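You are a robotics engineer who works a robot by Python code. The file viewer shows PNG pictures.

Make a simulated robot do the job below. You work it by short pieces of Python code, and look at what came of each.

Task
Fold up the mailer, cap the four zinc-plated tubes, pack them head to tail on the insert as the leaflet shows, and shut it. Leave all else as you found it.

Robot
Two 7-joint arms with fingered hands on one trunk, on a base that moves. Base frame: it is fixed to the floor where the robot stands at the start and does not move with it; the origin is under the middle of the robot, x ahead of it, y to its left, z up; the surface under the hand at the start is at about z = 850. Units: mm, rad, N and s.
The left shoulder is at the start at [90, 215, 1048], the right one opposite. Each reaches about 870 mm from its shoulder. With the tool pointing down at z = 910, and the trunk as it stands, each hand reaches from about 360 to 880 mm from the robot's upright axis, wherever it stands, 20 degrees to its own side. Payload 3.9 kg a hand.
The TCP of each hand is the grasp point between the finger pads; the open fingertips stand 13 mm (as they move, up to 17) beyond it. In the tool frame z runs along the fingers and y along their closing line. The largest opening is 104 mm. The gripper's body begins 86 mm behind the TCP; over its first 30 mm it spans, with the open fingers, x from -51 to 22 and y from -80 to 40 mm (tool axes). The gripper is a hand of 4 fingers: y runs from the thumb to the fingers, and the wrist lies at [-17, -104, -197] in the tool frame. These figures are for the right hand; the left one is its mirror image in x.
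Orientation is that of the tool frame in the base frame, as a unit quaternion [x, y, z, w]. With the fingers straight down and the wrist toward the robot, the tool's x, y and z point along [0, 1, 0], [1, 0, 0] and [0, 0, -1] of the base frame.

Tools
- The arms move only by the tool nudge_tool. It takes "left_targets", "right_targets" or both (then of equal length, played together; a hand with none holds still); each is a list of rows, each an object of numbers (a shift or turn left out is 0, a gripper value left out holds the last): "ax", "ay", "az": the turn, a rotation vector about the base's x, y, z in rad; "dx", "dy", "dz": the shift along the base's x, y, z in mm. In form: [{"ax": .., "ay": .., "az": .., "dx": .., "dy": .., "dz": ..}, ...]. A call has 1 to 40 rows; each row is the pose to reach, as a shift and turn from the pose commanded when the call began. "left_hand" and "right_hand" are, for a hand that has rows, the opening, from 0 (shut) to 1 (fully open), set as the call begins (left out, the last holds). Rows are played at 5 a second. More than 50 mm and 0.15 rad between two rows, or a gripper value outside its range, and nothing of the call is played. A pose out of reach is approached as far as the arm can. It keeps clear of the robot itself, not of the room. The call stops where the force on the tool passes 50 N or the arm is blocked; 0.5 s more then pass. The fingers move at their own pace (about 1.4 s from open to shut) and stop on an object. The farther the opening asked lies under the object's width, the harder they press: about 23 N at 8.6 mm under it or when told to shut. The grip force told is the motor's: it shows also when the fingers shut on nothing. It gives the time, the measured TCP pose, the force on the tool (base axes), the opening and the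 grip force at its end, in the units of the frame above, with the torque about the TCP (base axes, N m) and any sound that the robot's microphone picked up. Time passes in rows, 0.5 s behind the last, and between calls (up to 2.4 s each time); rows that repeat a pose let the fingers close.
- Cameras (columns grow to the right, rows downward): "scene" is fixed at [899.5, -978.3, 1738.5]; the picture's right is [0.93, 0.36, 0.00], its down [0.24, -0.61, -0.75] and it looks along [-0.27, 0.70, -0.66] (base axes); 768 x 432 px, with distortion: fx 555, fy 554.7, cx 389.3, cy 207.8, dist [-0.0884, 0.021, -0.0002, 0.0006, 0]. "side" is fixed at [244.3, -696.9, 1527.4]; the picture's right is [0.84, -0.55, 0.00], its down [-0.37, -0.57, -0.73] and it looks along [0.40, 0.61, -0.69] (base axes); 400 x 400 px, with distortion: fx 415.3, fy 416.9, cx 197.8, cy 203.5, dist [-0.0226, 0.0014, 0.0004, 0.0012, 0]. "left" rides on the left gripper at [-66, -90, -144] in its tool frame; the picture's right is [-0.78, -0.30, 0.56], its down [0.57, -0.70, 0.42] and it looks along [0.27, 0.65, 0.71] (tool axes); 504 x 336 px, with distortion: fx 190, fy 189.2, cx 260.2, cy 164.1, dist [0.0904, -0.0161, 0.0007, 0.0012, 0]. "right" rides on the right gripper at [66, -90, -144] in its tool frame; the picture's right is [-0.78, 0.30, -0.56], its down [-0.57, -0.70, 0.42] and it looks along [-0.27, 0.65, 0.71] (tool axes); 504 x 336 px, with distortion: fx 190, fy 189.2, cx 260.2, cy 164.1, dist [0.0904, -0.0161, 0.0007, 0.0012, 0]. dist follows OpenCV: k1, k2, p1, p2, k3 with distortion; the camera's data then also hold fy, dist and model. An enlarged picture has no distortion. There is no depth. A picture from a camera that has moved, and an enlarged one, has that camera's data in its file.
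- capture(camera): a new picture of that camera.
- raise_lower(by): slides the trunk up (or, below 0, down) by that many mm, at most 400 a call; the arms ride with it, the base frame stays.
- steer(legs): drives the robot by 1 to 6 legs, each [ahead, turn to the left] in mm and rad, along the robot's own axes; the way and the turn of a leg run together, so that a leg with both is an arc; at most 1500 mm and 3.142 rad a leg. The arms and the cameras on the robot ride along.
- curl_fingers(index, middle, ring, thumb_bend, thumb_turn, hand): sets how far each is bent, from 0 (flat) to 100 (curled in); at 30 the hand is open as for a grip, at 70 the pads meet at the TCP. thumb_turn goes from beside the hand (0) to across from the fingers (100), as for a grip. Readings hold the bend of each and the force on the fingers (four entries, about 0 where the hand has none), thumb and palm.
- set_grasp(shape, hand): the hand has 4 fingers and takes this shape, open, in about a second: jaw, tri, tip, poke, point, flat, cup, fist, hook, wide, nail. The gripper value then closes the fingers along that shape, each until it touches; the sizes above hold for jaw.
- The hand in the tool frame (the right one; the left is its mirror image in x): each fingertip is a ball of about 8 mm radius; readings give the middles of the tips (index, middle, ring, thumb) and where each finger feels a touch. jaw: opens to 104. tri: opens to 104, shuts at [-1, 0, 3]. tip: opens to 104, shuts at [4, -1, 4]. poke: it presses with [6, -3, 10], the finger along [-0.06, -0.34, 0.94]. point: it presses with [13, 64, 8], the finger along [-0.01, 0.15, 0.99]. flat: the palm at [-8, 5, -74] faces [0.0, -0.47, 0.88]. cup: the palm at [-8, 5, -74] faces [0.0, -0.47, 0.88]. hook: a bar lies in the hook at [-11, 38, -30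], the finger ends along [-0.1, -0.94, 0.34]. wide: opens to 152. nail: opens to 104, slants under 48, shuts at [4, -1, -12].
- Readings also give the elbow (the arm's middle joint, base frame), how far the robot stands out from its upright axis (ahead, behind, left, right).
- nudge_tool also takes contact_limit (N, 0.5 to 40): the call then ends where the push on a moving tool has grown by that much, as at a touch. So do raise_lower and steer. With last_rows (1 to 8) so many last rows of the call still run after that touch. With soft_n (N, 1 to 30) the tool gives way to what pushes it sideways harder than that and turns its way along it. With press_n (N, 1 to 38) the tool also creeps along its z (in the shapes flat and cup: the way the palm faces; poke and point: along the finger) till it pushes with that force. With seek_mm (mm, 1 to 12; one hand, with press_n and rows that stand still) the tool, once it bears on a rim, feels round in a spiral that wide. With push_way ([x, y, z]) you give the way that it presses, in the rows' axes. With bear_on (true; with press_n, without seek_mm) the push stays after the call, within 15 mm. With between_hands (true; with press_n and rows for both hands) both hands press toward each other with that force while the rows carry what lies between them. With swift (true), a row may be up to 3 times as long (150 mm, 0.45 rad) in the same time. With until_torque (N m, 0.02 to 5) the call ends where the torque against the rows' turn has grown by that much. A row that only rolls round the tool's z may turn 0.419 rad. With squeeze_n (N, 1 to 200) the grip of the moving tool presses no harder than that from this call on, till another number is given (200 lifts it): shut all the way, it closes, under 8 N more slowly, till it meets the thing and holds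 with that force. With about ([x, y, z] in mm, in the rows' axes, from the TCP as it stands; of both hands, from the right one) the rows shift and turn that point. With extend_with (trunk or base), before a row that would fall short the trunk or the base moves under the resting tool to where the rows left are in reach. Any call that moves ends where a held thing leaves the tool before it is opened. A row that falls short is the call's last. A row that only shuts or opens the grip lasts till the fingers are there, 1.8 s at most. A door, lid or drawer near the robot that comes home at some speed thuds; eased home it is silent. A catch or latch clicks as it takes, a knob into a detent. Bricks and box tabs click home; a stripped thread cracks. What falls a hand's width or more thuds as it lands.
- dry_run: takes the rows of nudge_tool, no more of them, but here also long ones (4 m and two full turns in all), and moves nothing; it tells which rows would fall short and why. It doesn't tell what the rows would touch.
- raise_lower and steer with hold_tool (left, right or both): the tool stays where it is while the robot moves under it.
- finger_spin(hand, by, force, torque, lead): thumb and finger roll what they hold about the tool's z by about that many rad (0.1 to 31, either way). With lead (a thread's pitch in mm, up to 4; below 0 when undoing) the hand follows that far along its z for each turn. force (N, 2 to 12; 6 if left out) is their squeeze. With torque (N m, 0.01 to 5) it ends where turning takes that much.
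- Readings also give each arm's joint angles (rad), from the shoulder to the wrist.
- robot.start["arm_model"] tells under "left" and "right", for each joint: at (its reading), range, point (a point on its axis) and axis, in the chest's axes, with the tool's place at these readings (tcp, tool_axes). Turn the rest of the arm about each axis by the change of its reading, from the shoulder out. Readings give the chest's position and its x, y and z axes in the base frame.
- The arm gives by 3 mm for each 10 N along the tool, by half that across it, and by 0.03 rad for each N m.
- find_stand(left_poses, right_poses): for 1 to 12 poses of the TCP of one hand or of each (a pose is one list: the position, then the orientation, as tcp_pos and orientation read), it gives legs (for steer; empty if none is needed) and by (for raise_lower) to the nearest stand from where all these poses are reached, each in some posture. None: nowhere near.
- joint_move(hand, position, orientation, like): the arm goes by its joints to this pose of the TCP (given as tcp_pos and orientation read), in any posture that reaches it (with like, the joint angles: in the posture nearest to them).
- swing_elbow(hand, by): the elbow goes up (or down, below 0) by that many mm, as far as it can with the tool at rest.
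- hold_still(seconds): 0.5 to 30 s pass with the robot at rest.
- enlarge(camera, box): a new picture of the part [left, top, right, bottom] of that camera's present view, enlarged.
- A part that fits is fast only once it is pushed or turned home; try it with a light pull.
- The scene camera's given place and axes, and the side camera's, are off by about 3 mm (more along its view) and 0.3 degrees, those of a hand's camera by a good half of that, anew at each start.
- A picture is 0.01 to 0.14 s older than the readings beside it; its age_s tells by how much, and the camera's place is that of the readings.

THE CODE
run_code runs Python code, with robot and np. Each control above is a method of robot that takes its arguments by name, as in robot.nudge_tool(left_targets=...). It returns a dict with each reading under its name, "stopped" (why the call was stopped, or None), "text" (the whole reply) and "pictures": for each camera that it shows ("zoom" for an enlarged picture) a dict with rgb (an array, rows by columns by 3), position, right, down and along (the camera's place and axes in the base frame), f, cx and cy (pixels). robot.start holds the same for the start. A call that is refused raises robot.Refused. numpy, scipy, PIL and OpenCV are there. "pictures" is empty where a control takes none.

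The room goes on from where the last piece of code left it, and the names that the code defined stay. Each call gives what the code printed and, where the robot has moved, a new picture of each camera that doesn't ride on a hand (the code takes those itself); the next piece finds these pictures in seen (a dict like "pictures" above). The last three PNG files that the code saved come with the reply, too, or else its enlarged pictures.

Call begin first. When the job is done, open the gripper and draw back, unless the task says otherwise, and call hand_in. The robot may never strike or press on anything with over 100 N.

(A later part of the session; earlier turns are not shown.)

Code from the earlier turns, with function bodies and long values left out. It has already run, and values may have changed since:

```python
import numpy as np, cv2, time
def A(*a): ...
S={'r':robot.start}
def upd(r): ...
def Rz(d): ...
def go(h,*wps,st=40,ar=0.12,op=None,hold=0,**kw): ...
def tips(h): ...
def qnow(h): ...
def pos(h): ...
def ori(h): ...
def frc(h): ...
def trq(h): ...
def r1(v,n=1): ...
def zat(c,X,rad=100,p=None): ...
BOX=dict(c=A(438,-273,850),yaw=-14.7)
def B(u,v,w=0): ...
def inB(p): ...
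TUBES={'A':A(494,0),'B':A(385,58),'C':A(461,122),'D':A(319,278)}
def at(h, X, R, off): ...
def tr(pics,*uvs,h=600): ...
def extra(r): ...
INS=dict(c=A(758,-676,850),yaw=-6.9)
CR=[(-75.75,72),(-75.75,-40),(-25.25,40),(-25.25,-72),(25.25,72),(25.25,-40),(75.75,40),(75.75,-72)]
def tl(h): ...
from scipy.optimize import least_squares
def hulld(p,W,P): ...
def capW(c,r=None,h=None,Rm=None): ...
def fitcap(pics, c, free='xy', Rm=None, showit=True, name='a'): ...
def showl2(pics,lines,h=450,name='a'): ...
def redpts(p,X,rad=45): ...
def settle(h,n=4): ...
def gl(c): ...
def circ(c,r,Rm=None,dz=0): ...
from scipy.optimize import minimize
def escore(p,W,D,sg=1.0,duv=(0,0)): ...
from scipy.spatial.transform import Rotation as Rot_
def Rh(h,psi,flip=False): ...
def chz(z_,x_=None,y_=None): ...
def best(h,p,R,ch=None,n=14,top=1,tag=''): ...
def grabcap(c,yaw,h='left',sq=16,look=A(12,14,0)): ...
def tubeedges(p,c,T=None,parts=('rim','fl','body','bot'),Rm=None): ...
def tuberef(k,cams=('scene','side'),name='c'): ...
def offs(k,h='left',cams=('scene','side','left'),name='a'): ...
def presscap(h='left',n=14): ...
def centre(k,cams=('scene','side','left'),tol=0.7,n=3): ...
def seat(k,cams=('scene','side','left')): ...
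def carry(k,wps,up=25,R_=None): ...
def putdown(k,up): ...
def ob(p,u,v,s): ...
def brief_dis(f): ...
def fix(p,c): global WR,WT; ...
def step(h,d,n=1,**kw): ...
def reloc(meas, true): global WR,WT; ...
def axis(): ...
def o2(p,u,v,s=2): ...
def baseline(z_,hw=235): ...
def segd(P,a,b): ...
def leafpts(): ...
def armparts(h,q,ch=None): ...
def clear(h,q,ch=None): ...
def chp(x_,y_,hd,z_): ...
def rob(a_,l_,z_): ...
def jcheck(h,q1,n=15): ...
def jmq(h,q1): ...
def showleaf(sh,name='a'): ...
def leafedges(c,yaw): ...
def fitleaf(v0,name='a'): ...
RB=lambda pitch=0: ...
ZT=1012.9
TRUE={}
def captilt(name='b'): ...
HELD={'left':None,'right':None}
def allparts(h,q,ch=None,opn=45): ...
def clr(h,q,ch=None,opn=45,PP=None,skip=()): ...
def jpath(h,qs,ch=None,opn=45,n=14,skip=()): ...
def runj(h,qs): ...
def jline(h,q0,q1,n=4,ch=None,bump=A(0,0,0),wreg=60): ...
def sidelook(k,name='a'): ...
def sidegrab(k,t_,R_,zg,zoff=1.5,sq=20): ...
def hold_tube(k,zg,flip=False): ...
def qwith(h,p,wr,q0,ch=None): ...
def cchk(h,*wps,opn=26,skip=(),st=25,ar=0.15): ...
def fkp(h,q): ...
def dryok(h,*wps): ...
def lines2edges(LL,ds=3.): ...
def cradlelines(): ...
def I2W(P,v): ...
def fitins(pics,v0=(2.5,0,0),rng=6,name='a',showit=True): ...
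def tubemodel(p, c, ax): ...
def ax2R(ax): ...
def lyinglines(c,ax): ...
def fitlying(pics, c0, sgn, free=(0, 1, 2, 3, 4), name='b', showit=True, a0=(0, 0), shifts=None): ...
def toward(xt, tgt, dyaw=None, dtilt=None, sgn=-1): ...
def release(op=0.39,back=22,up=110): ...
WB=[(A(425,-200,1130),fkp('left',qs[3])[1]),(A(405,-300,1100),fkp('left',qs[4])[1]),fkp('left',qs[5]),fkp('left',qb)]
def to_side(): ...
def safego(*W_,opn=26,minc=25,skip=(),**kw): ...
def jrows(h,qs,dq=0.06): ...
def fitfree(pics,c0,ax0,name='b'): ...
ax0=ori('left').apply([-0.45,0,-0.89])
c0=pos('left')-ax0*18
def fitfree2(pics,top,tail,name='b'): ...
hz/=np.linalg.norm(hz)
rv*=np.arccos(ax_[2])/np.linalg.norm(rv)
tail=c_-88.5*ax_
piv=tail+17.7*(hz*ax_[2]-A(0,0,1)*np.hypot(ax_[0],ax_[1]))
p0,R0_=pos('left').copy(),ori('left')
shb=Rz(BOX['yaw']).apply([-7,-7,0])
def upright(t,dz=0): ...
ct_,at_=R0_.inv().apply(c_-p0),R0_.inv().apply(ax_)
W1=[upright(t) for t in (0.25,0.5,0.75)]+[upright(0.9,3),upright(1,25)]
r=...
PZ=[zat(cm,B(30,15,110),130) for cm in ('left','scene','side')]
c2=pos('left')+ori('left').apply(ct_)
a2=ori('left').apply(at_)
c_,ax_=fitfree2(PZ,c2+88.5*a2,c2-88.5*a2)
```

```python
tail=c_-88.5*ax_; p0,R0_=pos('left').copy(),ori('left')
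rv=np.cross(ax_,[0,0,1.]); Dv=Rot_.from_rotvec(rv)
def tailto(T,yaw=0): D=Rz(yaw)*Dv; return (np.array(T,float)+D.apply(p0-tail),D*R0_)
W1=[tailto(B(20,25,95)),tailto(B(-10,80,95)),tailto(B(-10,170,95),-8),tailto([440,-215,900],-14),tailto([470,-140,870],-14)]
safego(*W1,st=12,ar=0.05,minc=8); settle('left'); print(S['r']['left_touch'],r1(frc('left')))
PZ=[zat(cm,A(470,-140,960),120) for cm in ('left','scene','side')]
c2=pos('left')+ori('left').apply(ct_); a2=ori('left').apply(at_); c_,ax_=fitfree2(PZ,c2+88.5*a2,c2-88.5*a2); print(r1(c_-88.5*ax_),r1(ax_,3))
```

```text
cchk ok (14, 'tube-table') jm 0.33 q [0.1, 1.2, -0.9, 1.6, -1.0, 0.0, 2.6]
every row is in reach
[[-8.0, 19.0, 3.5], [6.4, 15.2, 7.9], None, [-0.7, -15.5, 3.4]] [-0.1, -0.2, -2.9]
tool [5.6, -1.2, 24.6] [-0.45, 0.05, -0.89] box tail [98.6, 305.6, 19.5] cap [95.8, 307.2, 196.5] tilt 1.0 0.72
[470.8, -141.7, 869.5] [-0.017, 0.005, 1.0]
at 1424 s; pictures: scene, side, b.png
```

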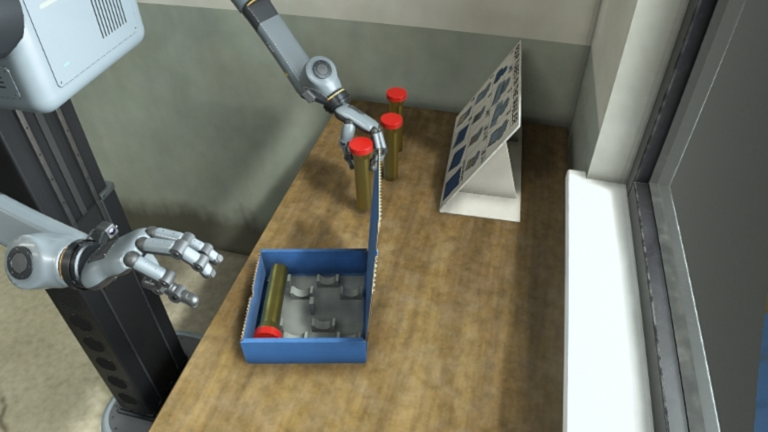

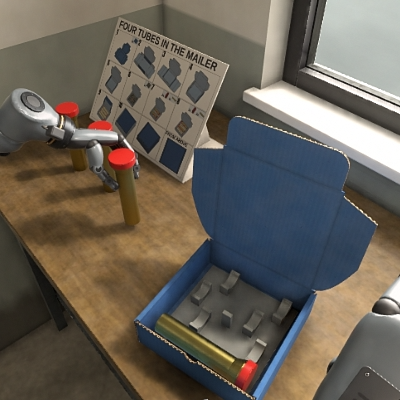

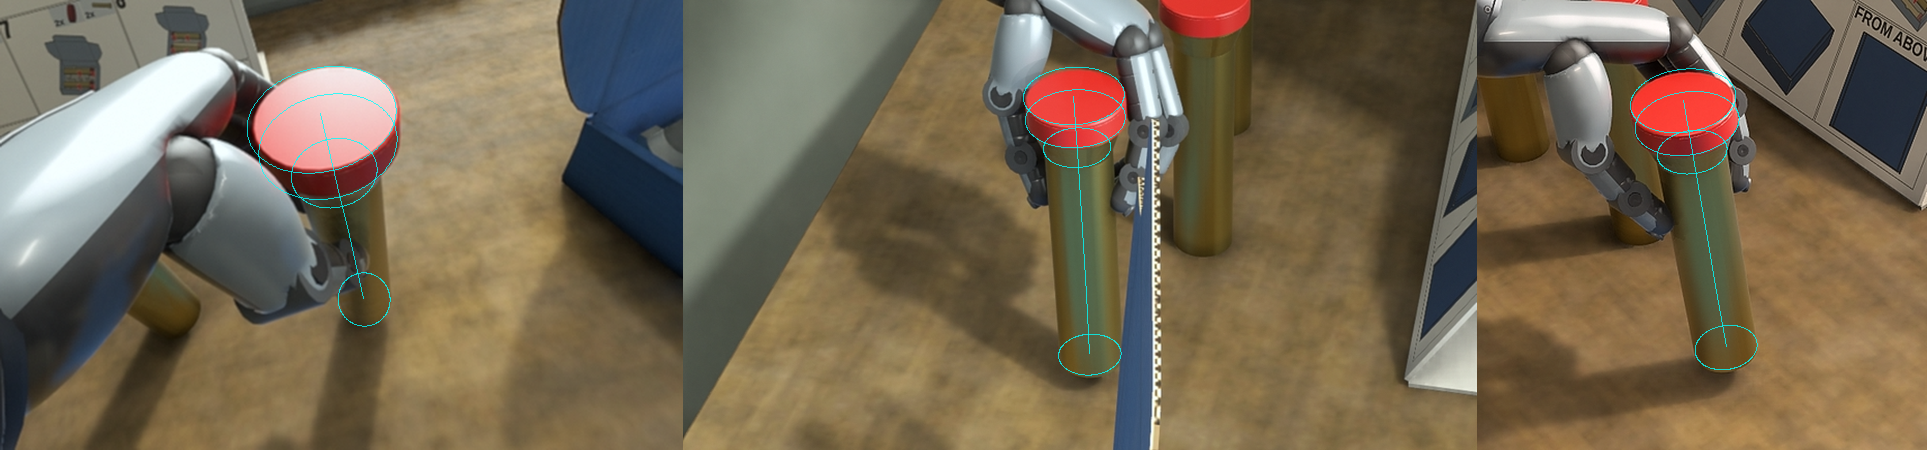

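```python
step('left',[0,0,-10],3)
r=step('left',[0,0,-18],12,contact_limit=2.2); print(r['stopped'] is not None,r1(pos('left')),r1(frc('left')))
if r['stopped'] is None: raise RuntimeError('no table')
go('left',None,hold=6,op=0.8,quiet=True); print(S['r']['left_finger forces'],extra(S['r']))
HELD['left']=None
step('left',[0,0,110],8); step('left',[0,20,100],4); settle('left')
c_=A(470.5,-141.5,ZT); TRUE['B']=fitcap([zat('scene',c_+[0,0,7],45),zat('side',c_+[0,0,7],45)],c_,'xy',showit=False)[:3]; TUBES['B']=TRUE['B'][:2].copy()
q0=qnow('left'); print(r1(q0,2))
qe=qwith('left',A(470,-110,1180),A(1.6,0.45,0.3),A(-0.4,0.7,-0.1,2.1,0,0,0)); qs_=jline('left',q0,qe,3); jpath('left',qs_); runj('left',qs_)
Rs=Rh('left',-15); zt=Rs.apply([0,0,1]); Gc=np.r_[TUBES['B'],940]
safego((Gc-60*zt+[0,0,150],Rs),(Gc-75*zt+[0,0,100],Rs),(Gc-75*zt,Rs),opn=45,minc=20,st=25,op=0.7); settle('left')
t_=sidelook('B',name='b'); print(r1(t_-TUBES['B']),r1(qnow('left'),2))
```

```text
True [466.6, -133.3, 964.8] [0.1, -0.6, -1.4]
[0.1, 0.1, 0.0, 0.0, 0.0, 0.0] {'stops so far': 1}
cap [470.2, -139.1, 1012.9, 26.0, 14.3, 0.0, 0.0] inl 0.51
[0.26, 1.82, -0.97, 2.09, -0.41, -0.05, 2.55]
 seg ((118, 'f2-tubeB'), np.float64(0.46)) dev 7 zmin 1170 -> [-0.1, 1.7, -0.6, 2.0, 0.3, 0.1, 1.8] m 0.47
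 seg ((118, 'f2-tubeB'), np.float64(0.23)) dev 20 zmin 1172 -> [-0.4, 1.2, -0.3, 2.1, 0.9, 0.3, 1.0] m 0.45
 seg ((121, 'thumb-tubeB'), np.float64(0.0)) dev 10 zmin 1175 -> [-0.5, 0.7, -0.2, 2.2, 1.6, 0.4, 0.3] m 0.33
q [-0.54, 0.67, -0.18, 2.18, 1.58, 0.42, 0.31] [469.7, -110.5, 1180.8] F [0.6, -0.3, 0.8]
cchk ok (31, 'wrist-table') jm 0.34 q [-0.3, 0.3, -0.6, 1.3, 1.2, 1.0, 0.8]
every row is in reach
tube {'x': 477.8, 'y': -141.4} score 0.5
[7.5, -2.4] [-0.33, 0.33, -0.57, 1.34, 1.2, 1.02, 0.82]
at 1445 s; pictures: scene, side, b.png
```

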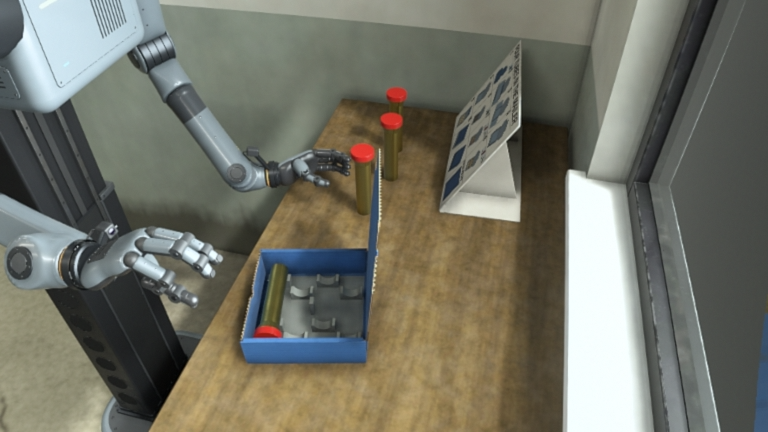

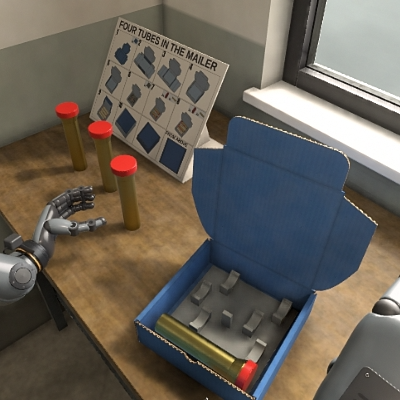

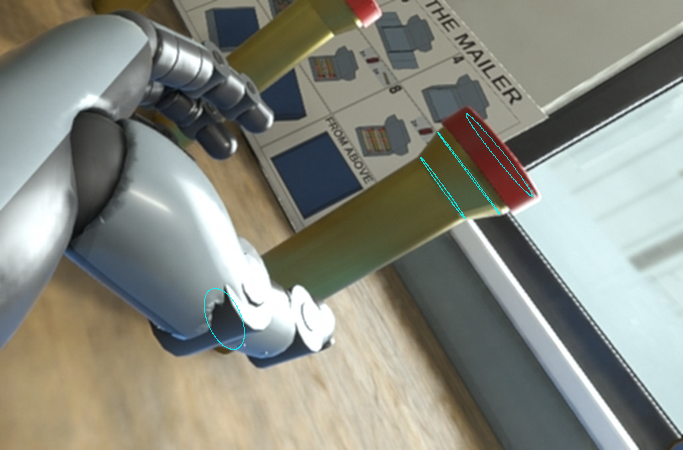

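```python
Pg=sidegrab('B',A(469.7,-140.3),Rs,940.5,zoff=0.0,sq=30)
ends=hold_tube('B',Pg[2]); print(ends); mid=(ends[0]+ends[1])/2
safego(([465,-138,1030],Rs),([490,-110,1150],Rh('left',-25)),st=22,ar=0.08)
q0=qnow('left'); print(r1(q0,2))
qa3=qwith('left',A(490,-100,1180),A(q0[4],0.0,q0[6]),q0); qc3=qwith('left',A(480,-110,1170),A(q0[4]-0.1,-0.5,q0[6]+0.1),qa3)
R_=jrows('left',[q0,qa3,qc3]); cchk('left',*R_,*WB)
```

```text
err [1.8, 4.7, 0.9]
err [-0.1, -0.2, 0.3]
grip 28.6 [11.1, 6.2, 3.6, 0.1, 20.1, 0.1] [[-9.0, 17.4, 2.7], [10.4, 16.5, 2.7], [31.2, 17.9, 0.2], [-0.4, -19.8, 1.9]] [[-8.9, 21.1, 4.4], [10.5, 21.9, 3.9], [31.4, 22.4, 0.3], [-0.4, -23.4, 1.2]] [0.8, 0.9, 1.1]
weight [0.03, -0.15, -2.99] [0.008, -0.021, -0.02] [[-9.2, 15.5, 1.8], [11.0, 15.9, 2.5], [30.8, 17.5, 0.1], [-1.1, -19.0, 2.8]] [11.3, 6.2, 3.3, 0.1, 20.4, 0.0]
(np.float64(-86.20000000000005), np.float64(90.79999999999995))
cchk ok (33, 'tube-table') jm 0.4 q [-0.5, 0.5, -0.2, 2.1, 1.9, 0.4, 0.1]
every row is in reach
[-0.48, 0.5, -0.17, 2.13, 1.89, 0.46, 0.07]
cchk ok (61, 'palm-DL') jm 0.29 q [0.9, 0.6, -1.7, 2.0, 0.2, -1.4, 1.9]
at 1458 s; pictures: scene, side, a.png
```

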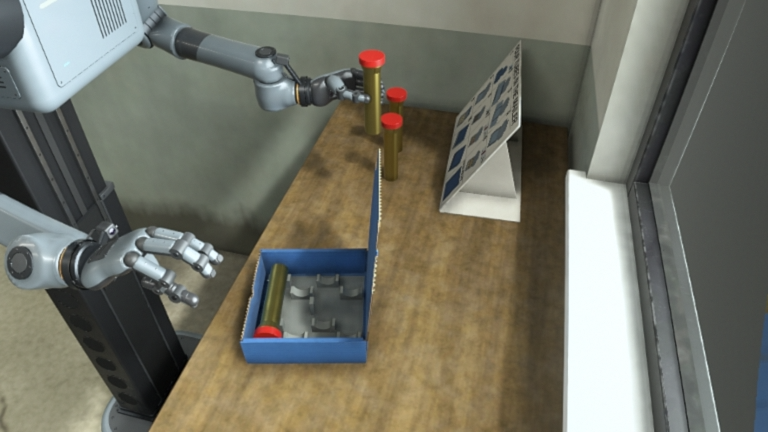

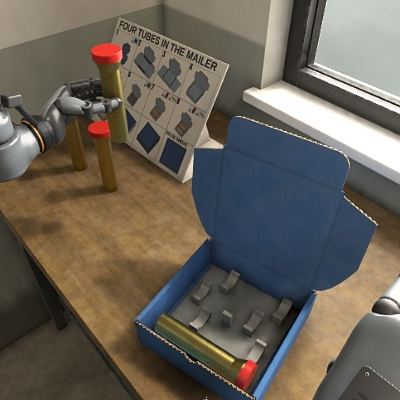

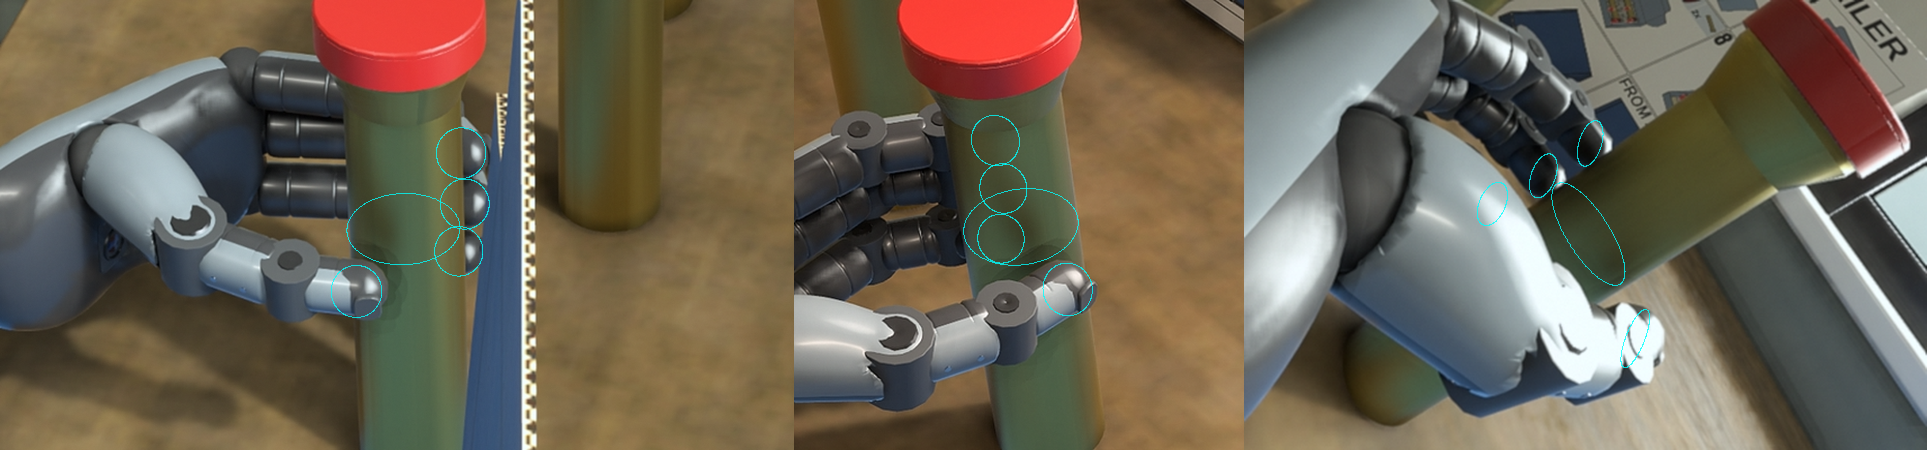

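```python
safego(*R_,*WB,st=25,ar=0.1); print(S['r']['left_touch'],r1(qnow('left'),2))
safego((B(12,-mid,105),RB(-10)),st=20,minc=12); settle('left'); dryok('left',(B(27,-mid,38),RB(-10))); cchk('left',(B(27,-mid,42),RB(-10)),skip=('base','tube-table'))
PZ=[zat(cm,B(10,0,60),150) for cm in ('left','scene','side')]
vi=fitins(PZ[:1],showit=False); vi2=fitins(PZ[1:]); ct=inB(pos('left')+ori('left').apply([mid,-1.5,1.5])); print('expected',r1(ct),S['r']['left_touch'],r1(qnow('left'),2))
xt=fitlying(PZ,ct,-1)
```

```text
cchk ok (61, 'palm-DL') jm 0.29 q [0.9, 0.6, -1.7, 2.0, 0.2, -1.4, 1.9]
every row is in reach
[[-8.5, 16.7, 2.6], [11.0, 16.3, 3.1], [31.7, 16.1, -0.1], [-0.5, -18.8, 2.0]] [0.87, 0.56, -1.68, 1.99, 0.14, -1.46, 1.86]
cchk ok (24, 'tube-IL') jm 0.58 q [0.8, 0.3, -1.6, 1.5, 0.4, -1.3, 1.9]
every row is in reach
every row is in reach
cchk ok (12, 'tube-IL') jm 0.59 q [0.8, 0.2, -1.6, 1.2, 0.4, -1.1, 1.9]
insert [5.1, -0.5, -1.1] 0.438
insert [2.0, -0.0, -0.7] 0.412
expected [8.2, 0.9, 106.3] [[-9.5, 17.1, 3.1], [10.9, 15.8, 3.4], [31.2, 16.1, 0.3], [0.5, -19.2, 1.9]] [0.83, 0.32, -1.57, 1.48, 0.37, -1.3, 1.88]
tube (u,v,w,yaw,tilt) [7.4, 2.2, 106.5, 1.7, 1.4] 0.61
at 1469 s; pictures: scene, side, a.png, b.png
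```

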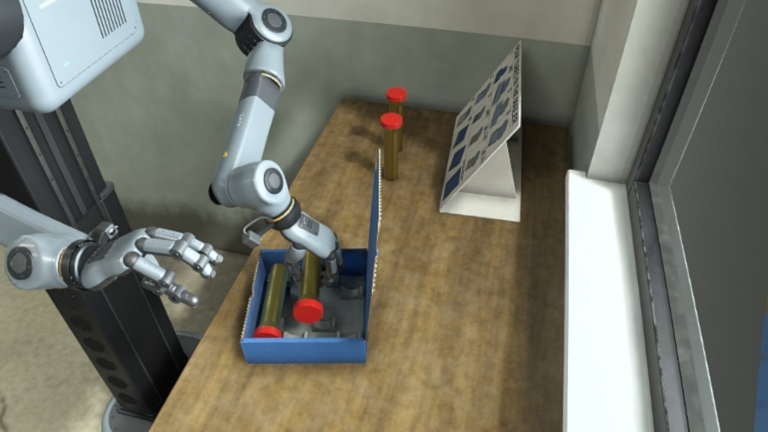

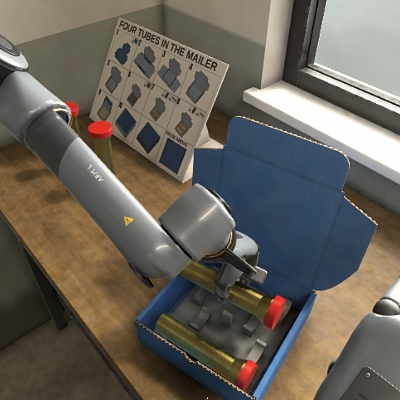

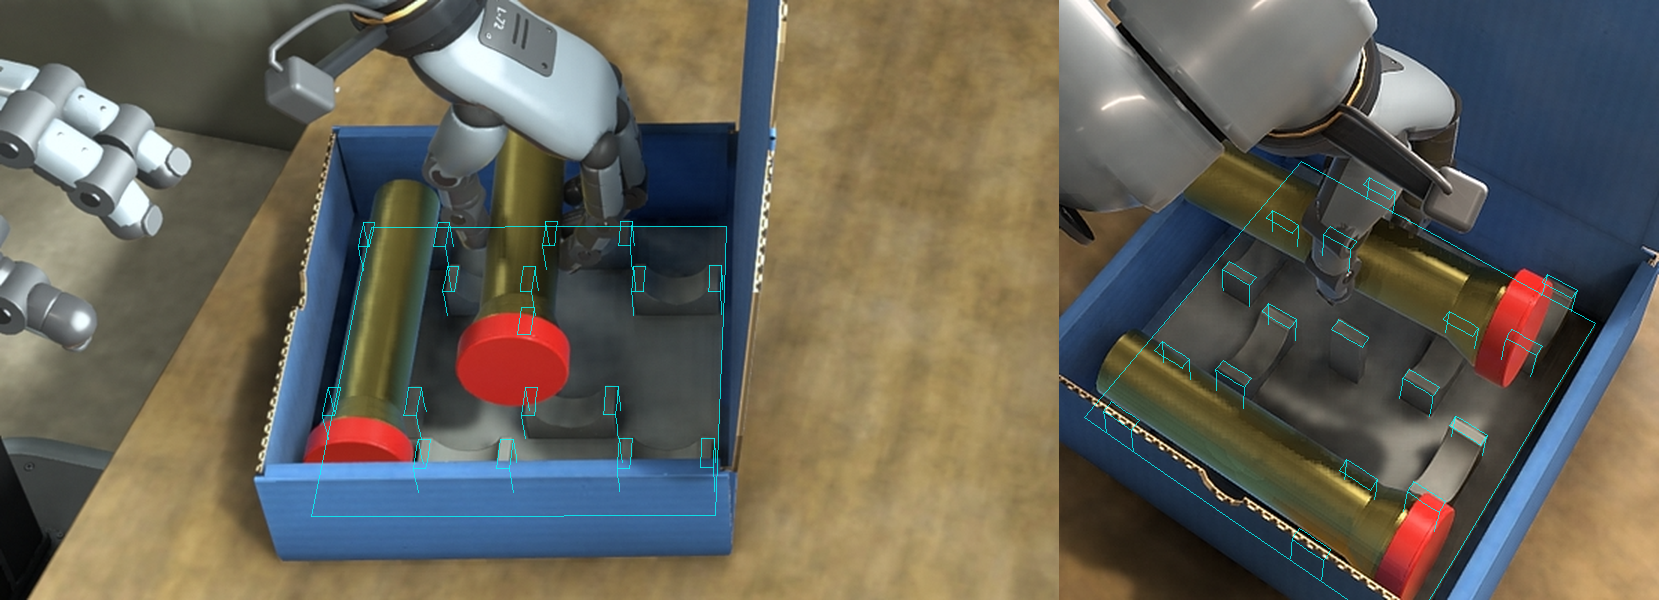

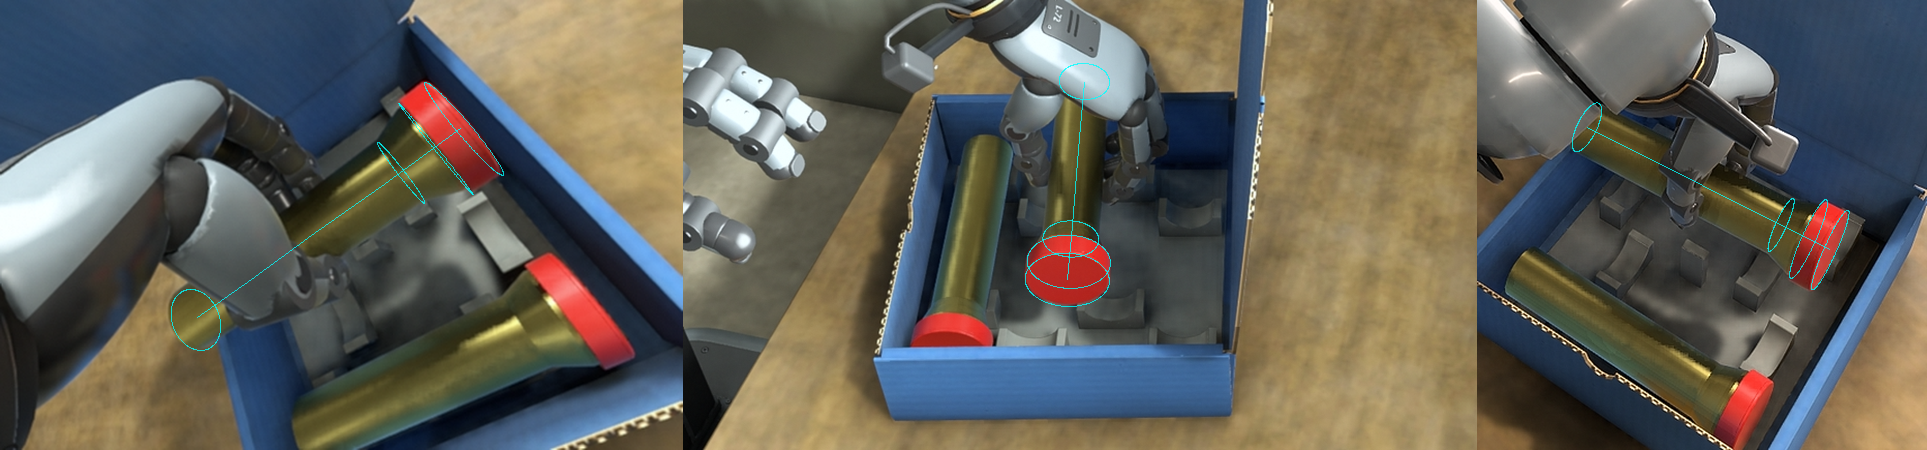

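```python
import inspect
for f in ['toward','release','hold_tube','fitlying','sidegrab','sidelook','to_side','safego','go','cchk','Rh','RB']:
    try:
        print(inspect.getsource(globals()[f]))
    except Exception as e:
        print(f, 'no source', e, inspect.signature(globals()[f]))
print(xt, mid, HELD, TUBES, ZT)
print(at('left'))
```

```text
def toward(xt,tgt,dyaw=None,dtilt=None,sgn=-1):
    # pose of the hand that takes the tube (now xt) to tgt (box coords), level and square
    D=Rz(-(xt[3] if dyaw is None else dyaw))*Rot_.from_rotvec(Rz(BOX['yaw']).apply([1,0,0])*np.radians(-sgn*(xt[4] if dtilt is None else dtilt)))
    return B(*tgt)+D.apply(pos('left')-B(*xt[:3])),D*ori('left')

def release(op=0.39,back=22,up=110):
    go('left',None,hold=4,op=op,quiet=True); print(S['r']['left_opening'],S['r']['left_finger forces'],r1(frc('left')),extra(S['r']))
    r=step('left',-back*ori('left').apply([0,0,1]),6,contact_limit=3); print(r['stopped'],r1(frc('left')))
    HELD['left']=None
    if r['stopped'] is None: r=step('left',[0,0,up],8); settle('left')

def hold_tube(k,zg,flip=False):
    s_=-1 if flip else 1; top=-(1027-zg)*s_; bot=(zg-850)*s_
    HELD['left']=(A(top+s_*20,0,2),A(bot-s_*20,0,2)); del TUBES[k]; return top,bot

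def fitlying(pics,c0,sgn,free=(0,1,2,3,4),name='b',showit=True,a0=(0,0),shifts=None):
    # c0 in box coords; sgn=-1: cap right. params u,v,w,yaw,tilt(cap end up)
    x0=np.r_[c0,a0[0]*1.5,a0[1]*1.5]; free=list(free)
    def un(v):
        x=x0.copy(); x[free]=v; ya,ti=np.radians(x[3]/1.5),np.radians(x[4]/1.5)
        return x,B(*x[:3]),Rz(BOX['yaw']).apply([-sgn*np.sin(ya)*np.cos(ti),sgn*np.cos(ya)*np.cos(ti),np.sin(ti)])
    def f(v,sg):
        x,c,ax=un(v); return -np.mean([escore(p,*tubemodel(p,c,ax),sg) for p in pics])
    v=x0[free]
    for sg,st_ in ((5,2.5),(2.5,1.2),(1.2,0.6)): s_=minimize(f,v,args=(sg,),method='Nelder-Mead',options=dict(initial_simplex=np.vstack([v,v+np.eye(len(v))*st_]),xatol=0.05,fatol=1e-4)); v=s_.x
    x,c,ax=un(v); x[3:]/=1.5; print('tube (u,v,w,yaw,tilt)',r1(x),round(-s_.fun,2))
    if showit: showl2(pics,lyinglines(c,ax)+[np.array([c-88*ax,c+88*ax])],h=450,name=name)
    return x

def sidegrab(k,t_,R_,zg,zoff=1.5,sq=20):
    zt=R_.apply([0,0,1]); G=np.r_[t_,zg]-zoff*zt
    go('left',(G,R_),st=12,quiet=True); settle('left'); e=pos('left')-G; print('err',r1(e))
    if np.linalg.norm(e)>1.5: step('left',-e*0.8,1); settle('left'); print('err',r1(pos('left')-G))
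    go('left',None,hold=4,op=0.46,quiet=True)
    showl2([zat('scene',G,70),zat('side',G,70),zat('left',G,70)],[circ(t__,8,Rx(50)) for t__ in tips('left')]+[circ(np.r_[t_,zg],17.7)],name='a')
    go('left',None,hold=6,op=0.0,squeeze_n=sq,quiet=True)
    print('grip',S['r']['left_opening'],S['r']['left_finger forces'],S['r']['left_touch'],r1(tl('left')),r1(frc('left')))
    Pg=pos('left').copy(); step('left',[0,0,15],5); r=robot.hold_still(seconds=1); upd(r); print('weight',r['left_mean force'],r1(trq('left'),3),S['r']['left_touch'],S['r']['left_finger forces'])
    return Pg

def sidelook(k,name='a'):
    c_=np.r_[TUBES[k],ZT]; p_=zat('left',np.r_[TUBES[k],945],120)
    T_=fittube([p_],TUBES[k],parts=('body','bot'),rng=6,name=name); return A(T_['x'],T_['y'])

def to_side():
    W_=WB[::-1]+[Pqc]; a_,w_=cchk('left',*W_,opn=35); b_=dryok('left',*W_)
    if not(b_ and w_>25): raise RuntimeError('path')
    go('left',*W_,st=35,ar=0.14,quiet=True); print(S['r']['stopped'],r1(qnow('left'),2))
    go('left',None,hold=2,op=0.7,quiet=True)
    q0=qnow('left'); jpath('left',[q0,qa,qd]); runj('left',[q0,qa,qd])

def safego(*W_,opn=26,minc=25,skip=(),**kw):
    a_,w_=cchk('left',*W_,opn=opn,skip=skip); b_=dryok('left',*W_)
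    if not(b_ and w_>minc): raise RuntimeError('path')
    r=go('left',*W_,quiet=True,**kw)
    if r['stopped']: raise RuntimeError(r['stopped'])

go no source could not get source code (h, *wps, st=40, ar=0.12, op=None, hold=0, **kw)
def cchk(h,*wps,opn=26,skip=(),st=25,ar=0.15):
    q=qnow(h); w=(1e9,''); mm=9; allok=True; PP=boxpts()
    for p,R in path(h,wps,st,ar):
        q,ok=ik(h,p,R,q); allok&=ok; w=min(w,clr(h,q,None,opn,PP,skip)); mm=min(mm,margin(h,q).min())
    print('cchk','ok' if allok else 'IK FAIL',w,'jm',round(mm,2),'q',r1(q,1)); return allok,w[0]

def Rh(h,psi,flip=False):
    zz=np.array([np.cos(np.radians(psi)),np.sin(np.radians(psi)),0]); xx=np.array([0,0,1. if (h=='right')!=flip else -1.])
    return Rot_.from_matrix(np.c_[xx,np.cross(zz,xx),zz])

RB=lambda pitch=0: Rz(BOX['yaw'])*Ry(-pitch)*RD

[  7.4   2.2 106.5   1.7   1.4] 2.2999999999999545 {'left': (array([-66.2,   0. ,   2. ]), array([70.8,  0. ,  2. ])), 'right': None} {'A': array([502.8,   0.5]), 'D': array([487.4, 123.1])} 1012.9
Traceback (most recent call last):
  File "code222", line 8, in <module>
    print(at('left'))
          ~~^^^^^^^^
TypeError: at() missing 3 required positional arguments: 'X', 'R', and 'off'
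at 1469 s; pictures: none, as the robot has not moved
```

```python
print(pos('left'), inB(pos('left')))
X=B(*xt[:3])
pics=[zat('scene',B(0,0,60),190),zat('side',B(0,0,60),190),zat('left',B(10,0,70),150)]
xt=fitlying(pics,xt[:3],-1,a0=xt[3:5])
print(CR, INS)
```

```text
[ 460.7 -461.1  957.5] [  9.9  -1.4 107.5]
tube (u,v,w,yaw,tilt) [7.6, 2.2, 106.9, 1.8, 1.5] 0.63
[(-75.75, 72), (-75.75, -40), (-25.25, 40), (-25.25, -72), (25.25, 72), (25.25, -40), (75.75, 40), (75.75, -72)] {'c': array([ 758., -676.,  850.]), 'yaw': -6.9}
at 1469 s; pictures: b.png
```

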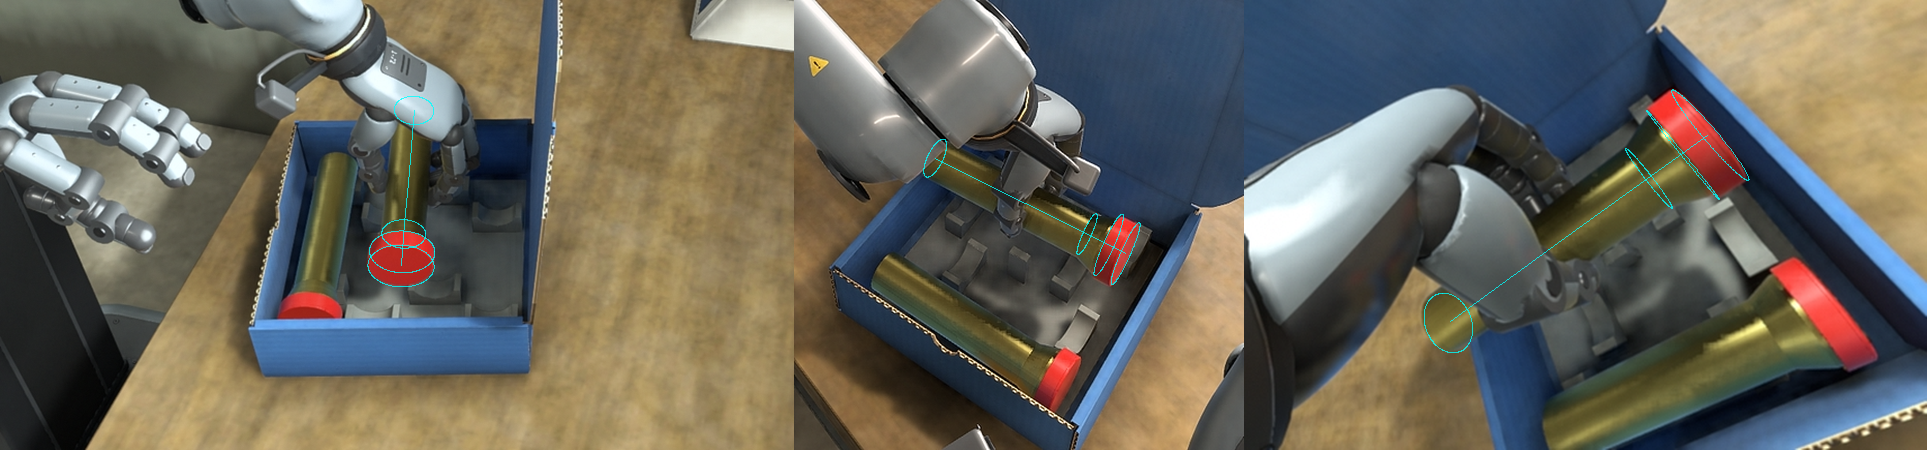

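```python
P0=toward(xt,(27.3,0,100)); P1=toward(xt,(27.3,0,64))
print(inB(P1[0]))
cchk('left',P0,P1,opn=30); print(dryok('left',P0,P1))
r=go('left',P0,st=12,quiet=True); r=go('left',P1,st=6,contact_limit=3,quiet=True); print(r['stopped']); settle('left')
pics=[zat('scene',B(10,0,50),150),zat('side',B(10,0,50),150),zat('left',B(20,0,50),130)]
xt=fitlying(pics,A(27.3,0,64),-1)
print(r1(inB(pos('left'))),[r1(inB(t)) for t in tips('left')],frc('left'))
```

```text
[29.5 -3.7 64.5]
cchk ok (11, 'tube-IR') jm 0.63 q [0.8, 0.2, -1.6, 1.3, 0.4, -1.2, 1.8]
every row is in reach
True
None
tube (u,v,w,yaw,tilt) [26.7, 0.9, 63.8, -0.3, 0.4] 0.58
[29.7, -2.0, 64.6] [[49.5, -11.4, 56.7], [50.0, 8.2, 57.6], [52.8, 28.7, 61.4], [5.4, -1.8, 65.9]] [-0.3  0.1 -2.6]
at 1473 s; pictures: scene, side, b.png
```

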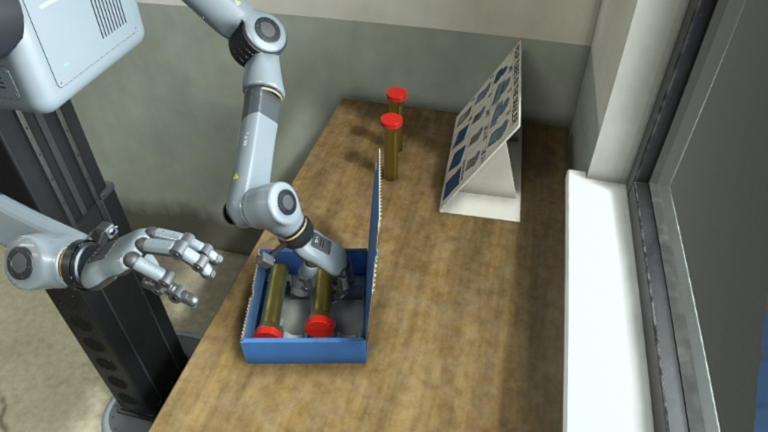

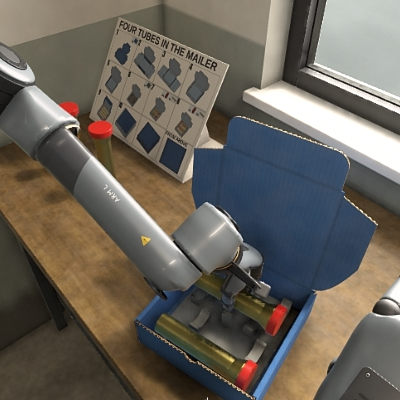

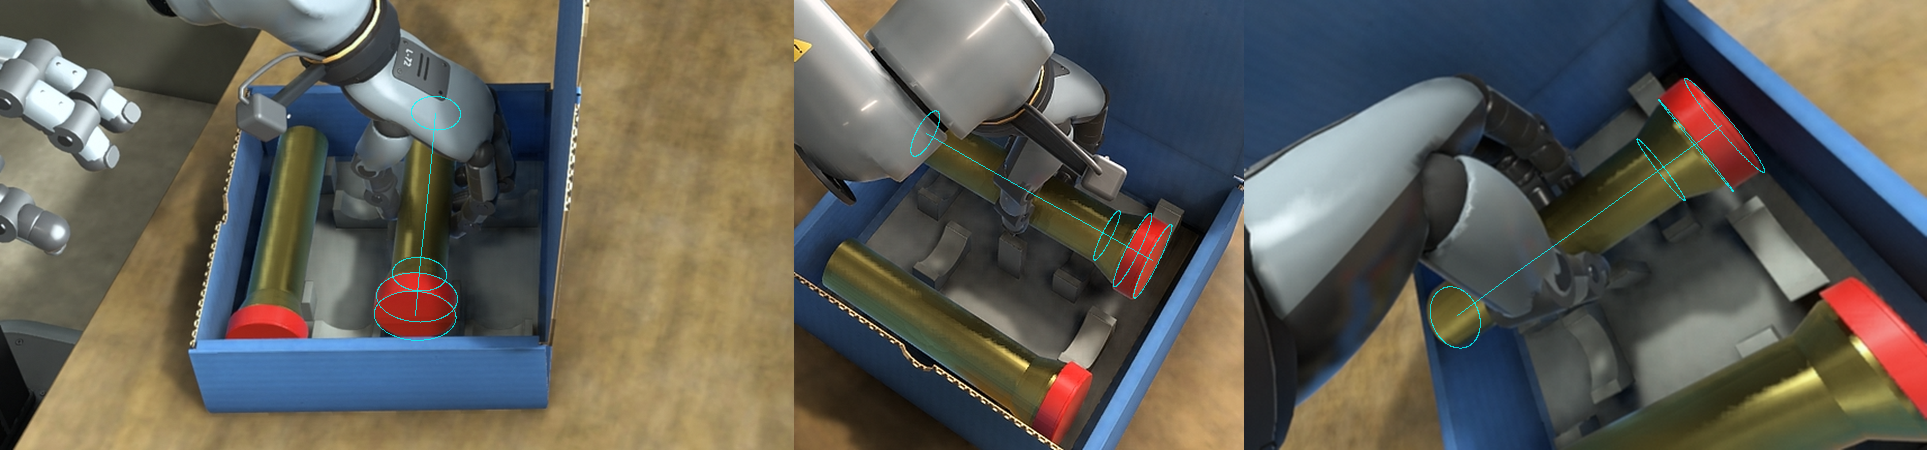

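```python
P0_=pos('left').copy()
r=step('left',Rz(BOX['yaw']).apply([0.6,-0.6,0])+A(0,0,-31),16,contact_limit=2.5); print(r['stopped'],r1(frc('left')),r1(pos('left')-P0_),S['r']['left_finger forces'],S['r']['left_touch'])
settle('left')
pics=[zat('scene',B(10,0,40),130),zat('side',B(10,0,40),130),zat('left',B(20,0,40),110)]
xt=fitlying(pics,xt[:3]+A(0,0,(pos('left')-P0_)[2]),-1)
print(r1(inB(pos('left'))),[r1(inB(t)) for t in tips('left')],frc('left'))
```

```text
stopped in row 10 (left hand): the force on the tool changed by as much as was asked; the commanded pose now lies on the row's line, as far along as the tool got [-0.2, 0.2, -1.7] [-1.9, -1.8, -13.7] [11.6, 5.8, 3.1, 0.1, 20.6, 0.1] [[-9.2, 17.9, 2.7], [10.8, 16.1, 3.3], [31.2, 15.7, -0.3], [0.1, -18.9, 1.8]]
tube (u,v,w,yaw,tilt) [26.2, 0.1, 50.2, -0.5, -0.1] 0.55
[27.5, -3.2, 50.9] [[47.3, -12.7, 43.0], [47.9, 6.9, 43.9], [50.7, 27.5, 47.6], [2.9, -2.3, 53.4]] [-1.4  0.2 -2.6]
at 1476 s; pictures: scene, side, b.png
```

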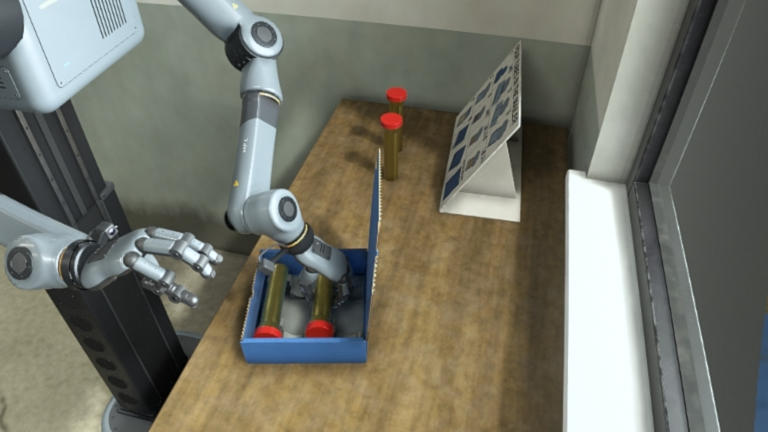

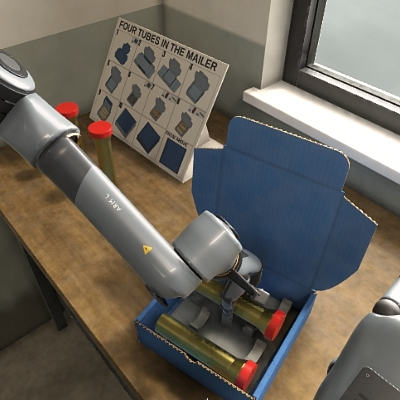

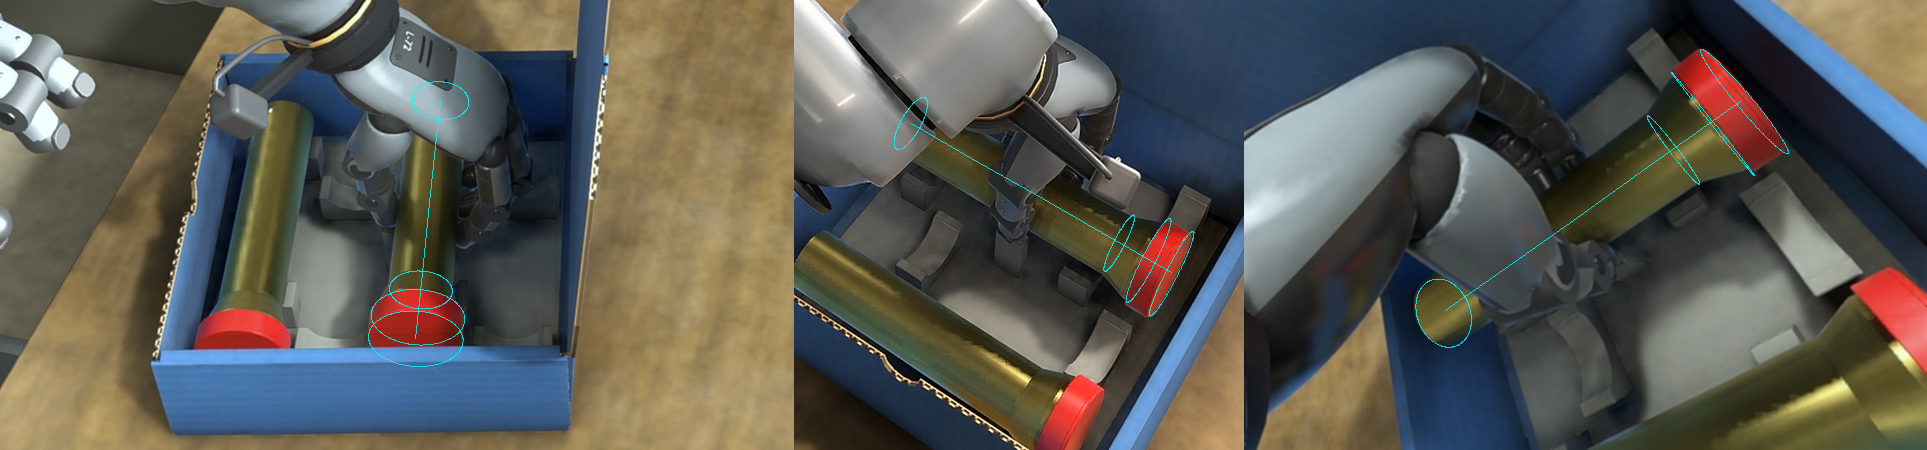

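```python
C0=B(*xt[:3]); D=Rot_.from_rotvec(Rz(BOX['yaw']).apply([0,1,0])*np.radians(18))
Rn=D*ori('left'); print(Rn.apply([0,0,1]))
Pn=B(27.3,0,xt[2]+1)+D.apply(pos('left')-C0)
cchk('left',(Pn,Rn),(Pn+A(0,0,-12),Rn),opn=30); print(dryok('left',(Pn,Rn),(Pn+A(0,0,-12),Rn)))
for t in tl('left'): print(r1(inB(Pn+Rn.apply(t))))
```

```text
[-0.4 -0.1 -0.9]
cchk ok (-6, 'palm-lid') jm 0.54 q [0.9, 0.1, -1.5, 1.0, 0.8, -1.1, 1.5]
every row is in reach
True
[45.1, -12.8, 37.8]
[45.9, 6.8, 38.5]
[49.7, 27.3, 41.2]
[6.1, -2.5, 61.4]
at 1476 s; pictures: scene, side
```

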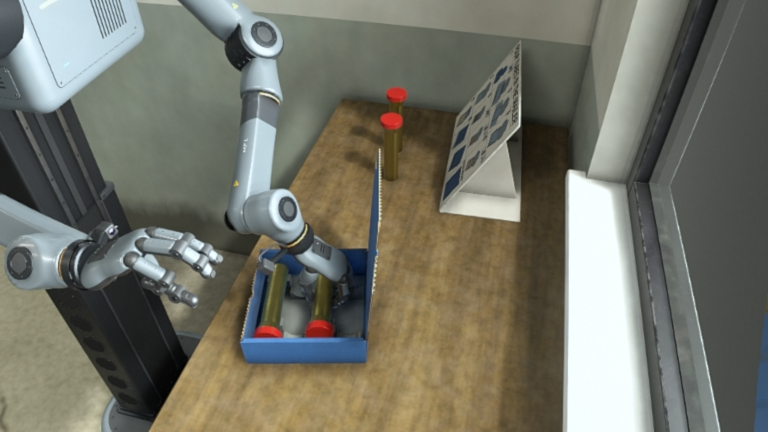

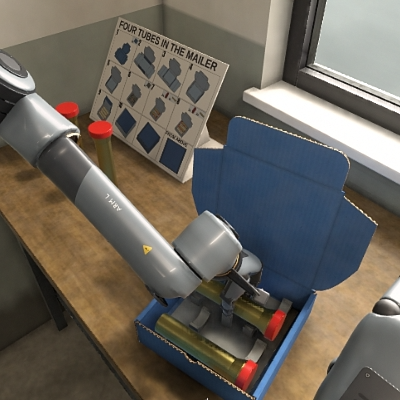

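```python
D=Rot_.from_rotvec(Rz(BOX['yaw']).apply([0,1,0])*np.radians(9))
Rn=D*ori('left')
Pn=B(27.3,0,xt[2]+1)+D.apply(pos('left')-C0)
cchk('left',(Pn,Rn),(Pn+A(0,0,-8),Rn),opn=30)
r=go('left',(Pn,Rn),ar=0.04,contact_limit=4,quiet=True); print(r['stopped'])
P0_=pos('left').copy()
r=step('left',A(0,0,-14),9,contact_limit=2.5); print(r['stopped'],r1(frc('left')),r1(pos('left')-P0_),S['r']['left_finger forces'])
settle('left')
pics=[zat('scene',B(10,0,40),130),zat('side',B(10,0,40),130),zat('left',B(20,0,40),110)]
xt=fitlying(pics,A(27,0,xt[2]+1+(pos('left')-P0_)[2]),-1)
print(r1(inB(pos('left'))),[r1(inB(t)) for t in tips('left')],frc('left'))
```

```text
cchk ok (4, 'palm-lid') jm 0.58 q [0.8, 0.2, -1.6, 1.1, 0.6, -1.1, 1.7]
None
stopped in row 5 (left hand): the force on the tool changed by as much as was asked; the commanded pose now lies on the row's line, as far along as the tool got [0.4, -0.6, -2.4] [1.4, 0.2, -4.0] [11.9, 5.9, 3.0, 0.0, 20.3, 0.0]
tube (u,v,w,yaw,tilt) [27.8, 0.0, 45.6, -0.4, -0.3] 0.59
[31.3, -3.9, 46.7] [[49.7, -13.3, 35.8], [50.4, 6.2, 36.6], [53.7, 26.8, 39.9], [7.4, -3.0, 53.0]] [-1.3 -0.2 -1.7]
at 1479 s; pictures: scene, side, b.png
```

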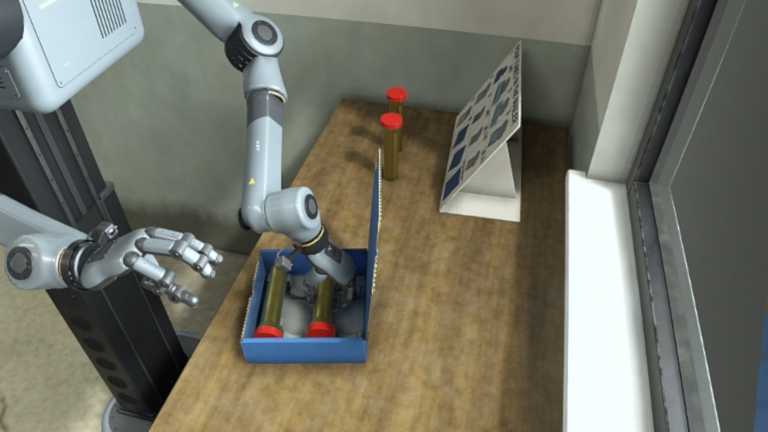

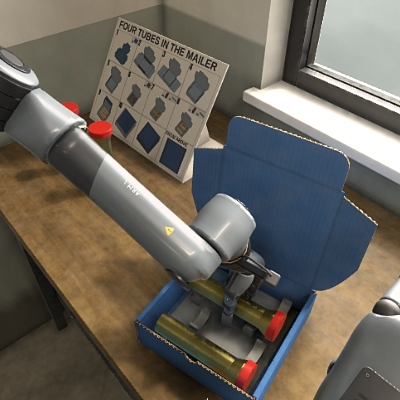

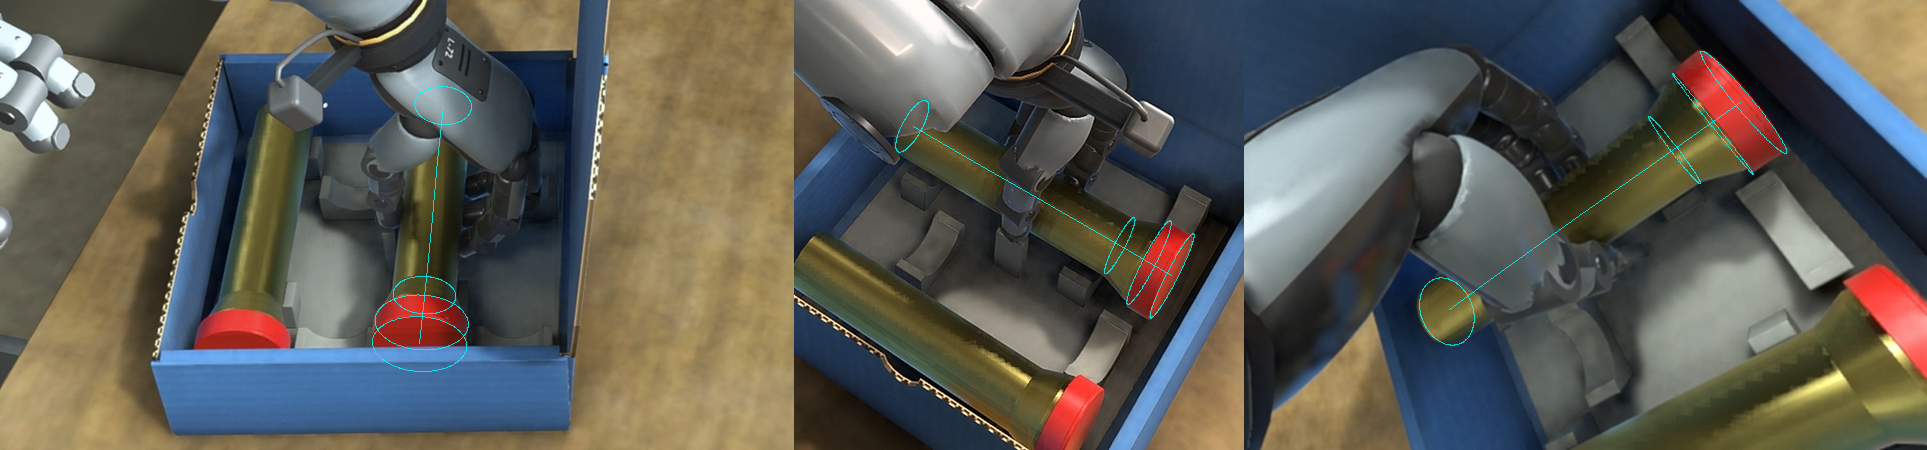

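```python
r=step('left',Rz(BOX['yaw']).apply([-0.5,0,0])+A(0,0,1.0),1)
go('left',None,hold=4,op=0.39,quiet=True); print(S['r']['left_opening'],S['r']['left_finger forces'],r1(frc('left')),extra(S['r']))
HELD['left']=None
pics=[zat('scene',B(10,0,40),130),zat('side',B(10,0,40),130),zat('left',B(20,0,40),110)]
x3=fitlying(pics,A(27,0,33),-1)
print([r1(inB(t)) for t in tips('left')])
```

```text
40.7 [0.0, 0.1, 0.1, 0.0, 0.0, 0.0] [0.3, -0.7, -0.6] {'stops so far': 1}
tube (u,v,w,yaw,tilt) [26.3, -0.6, 31.5, -0.3, 0.7] 0.59
[[51.2, -13.7, 36.5], [52.8, 5.5, 35.9], [54.3, 27.3, 40.2], [-2.6, -3.5, 55.9]]
at 1482 s; pictures: scene, side, b.png
```

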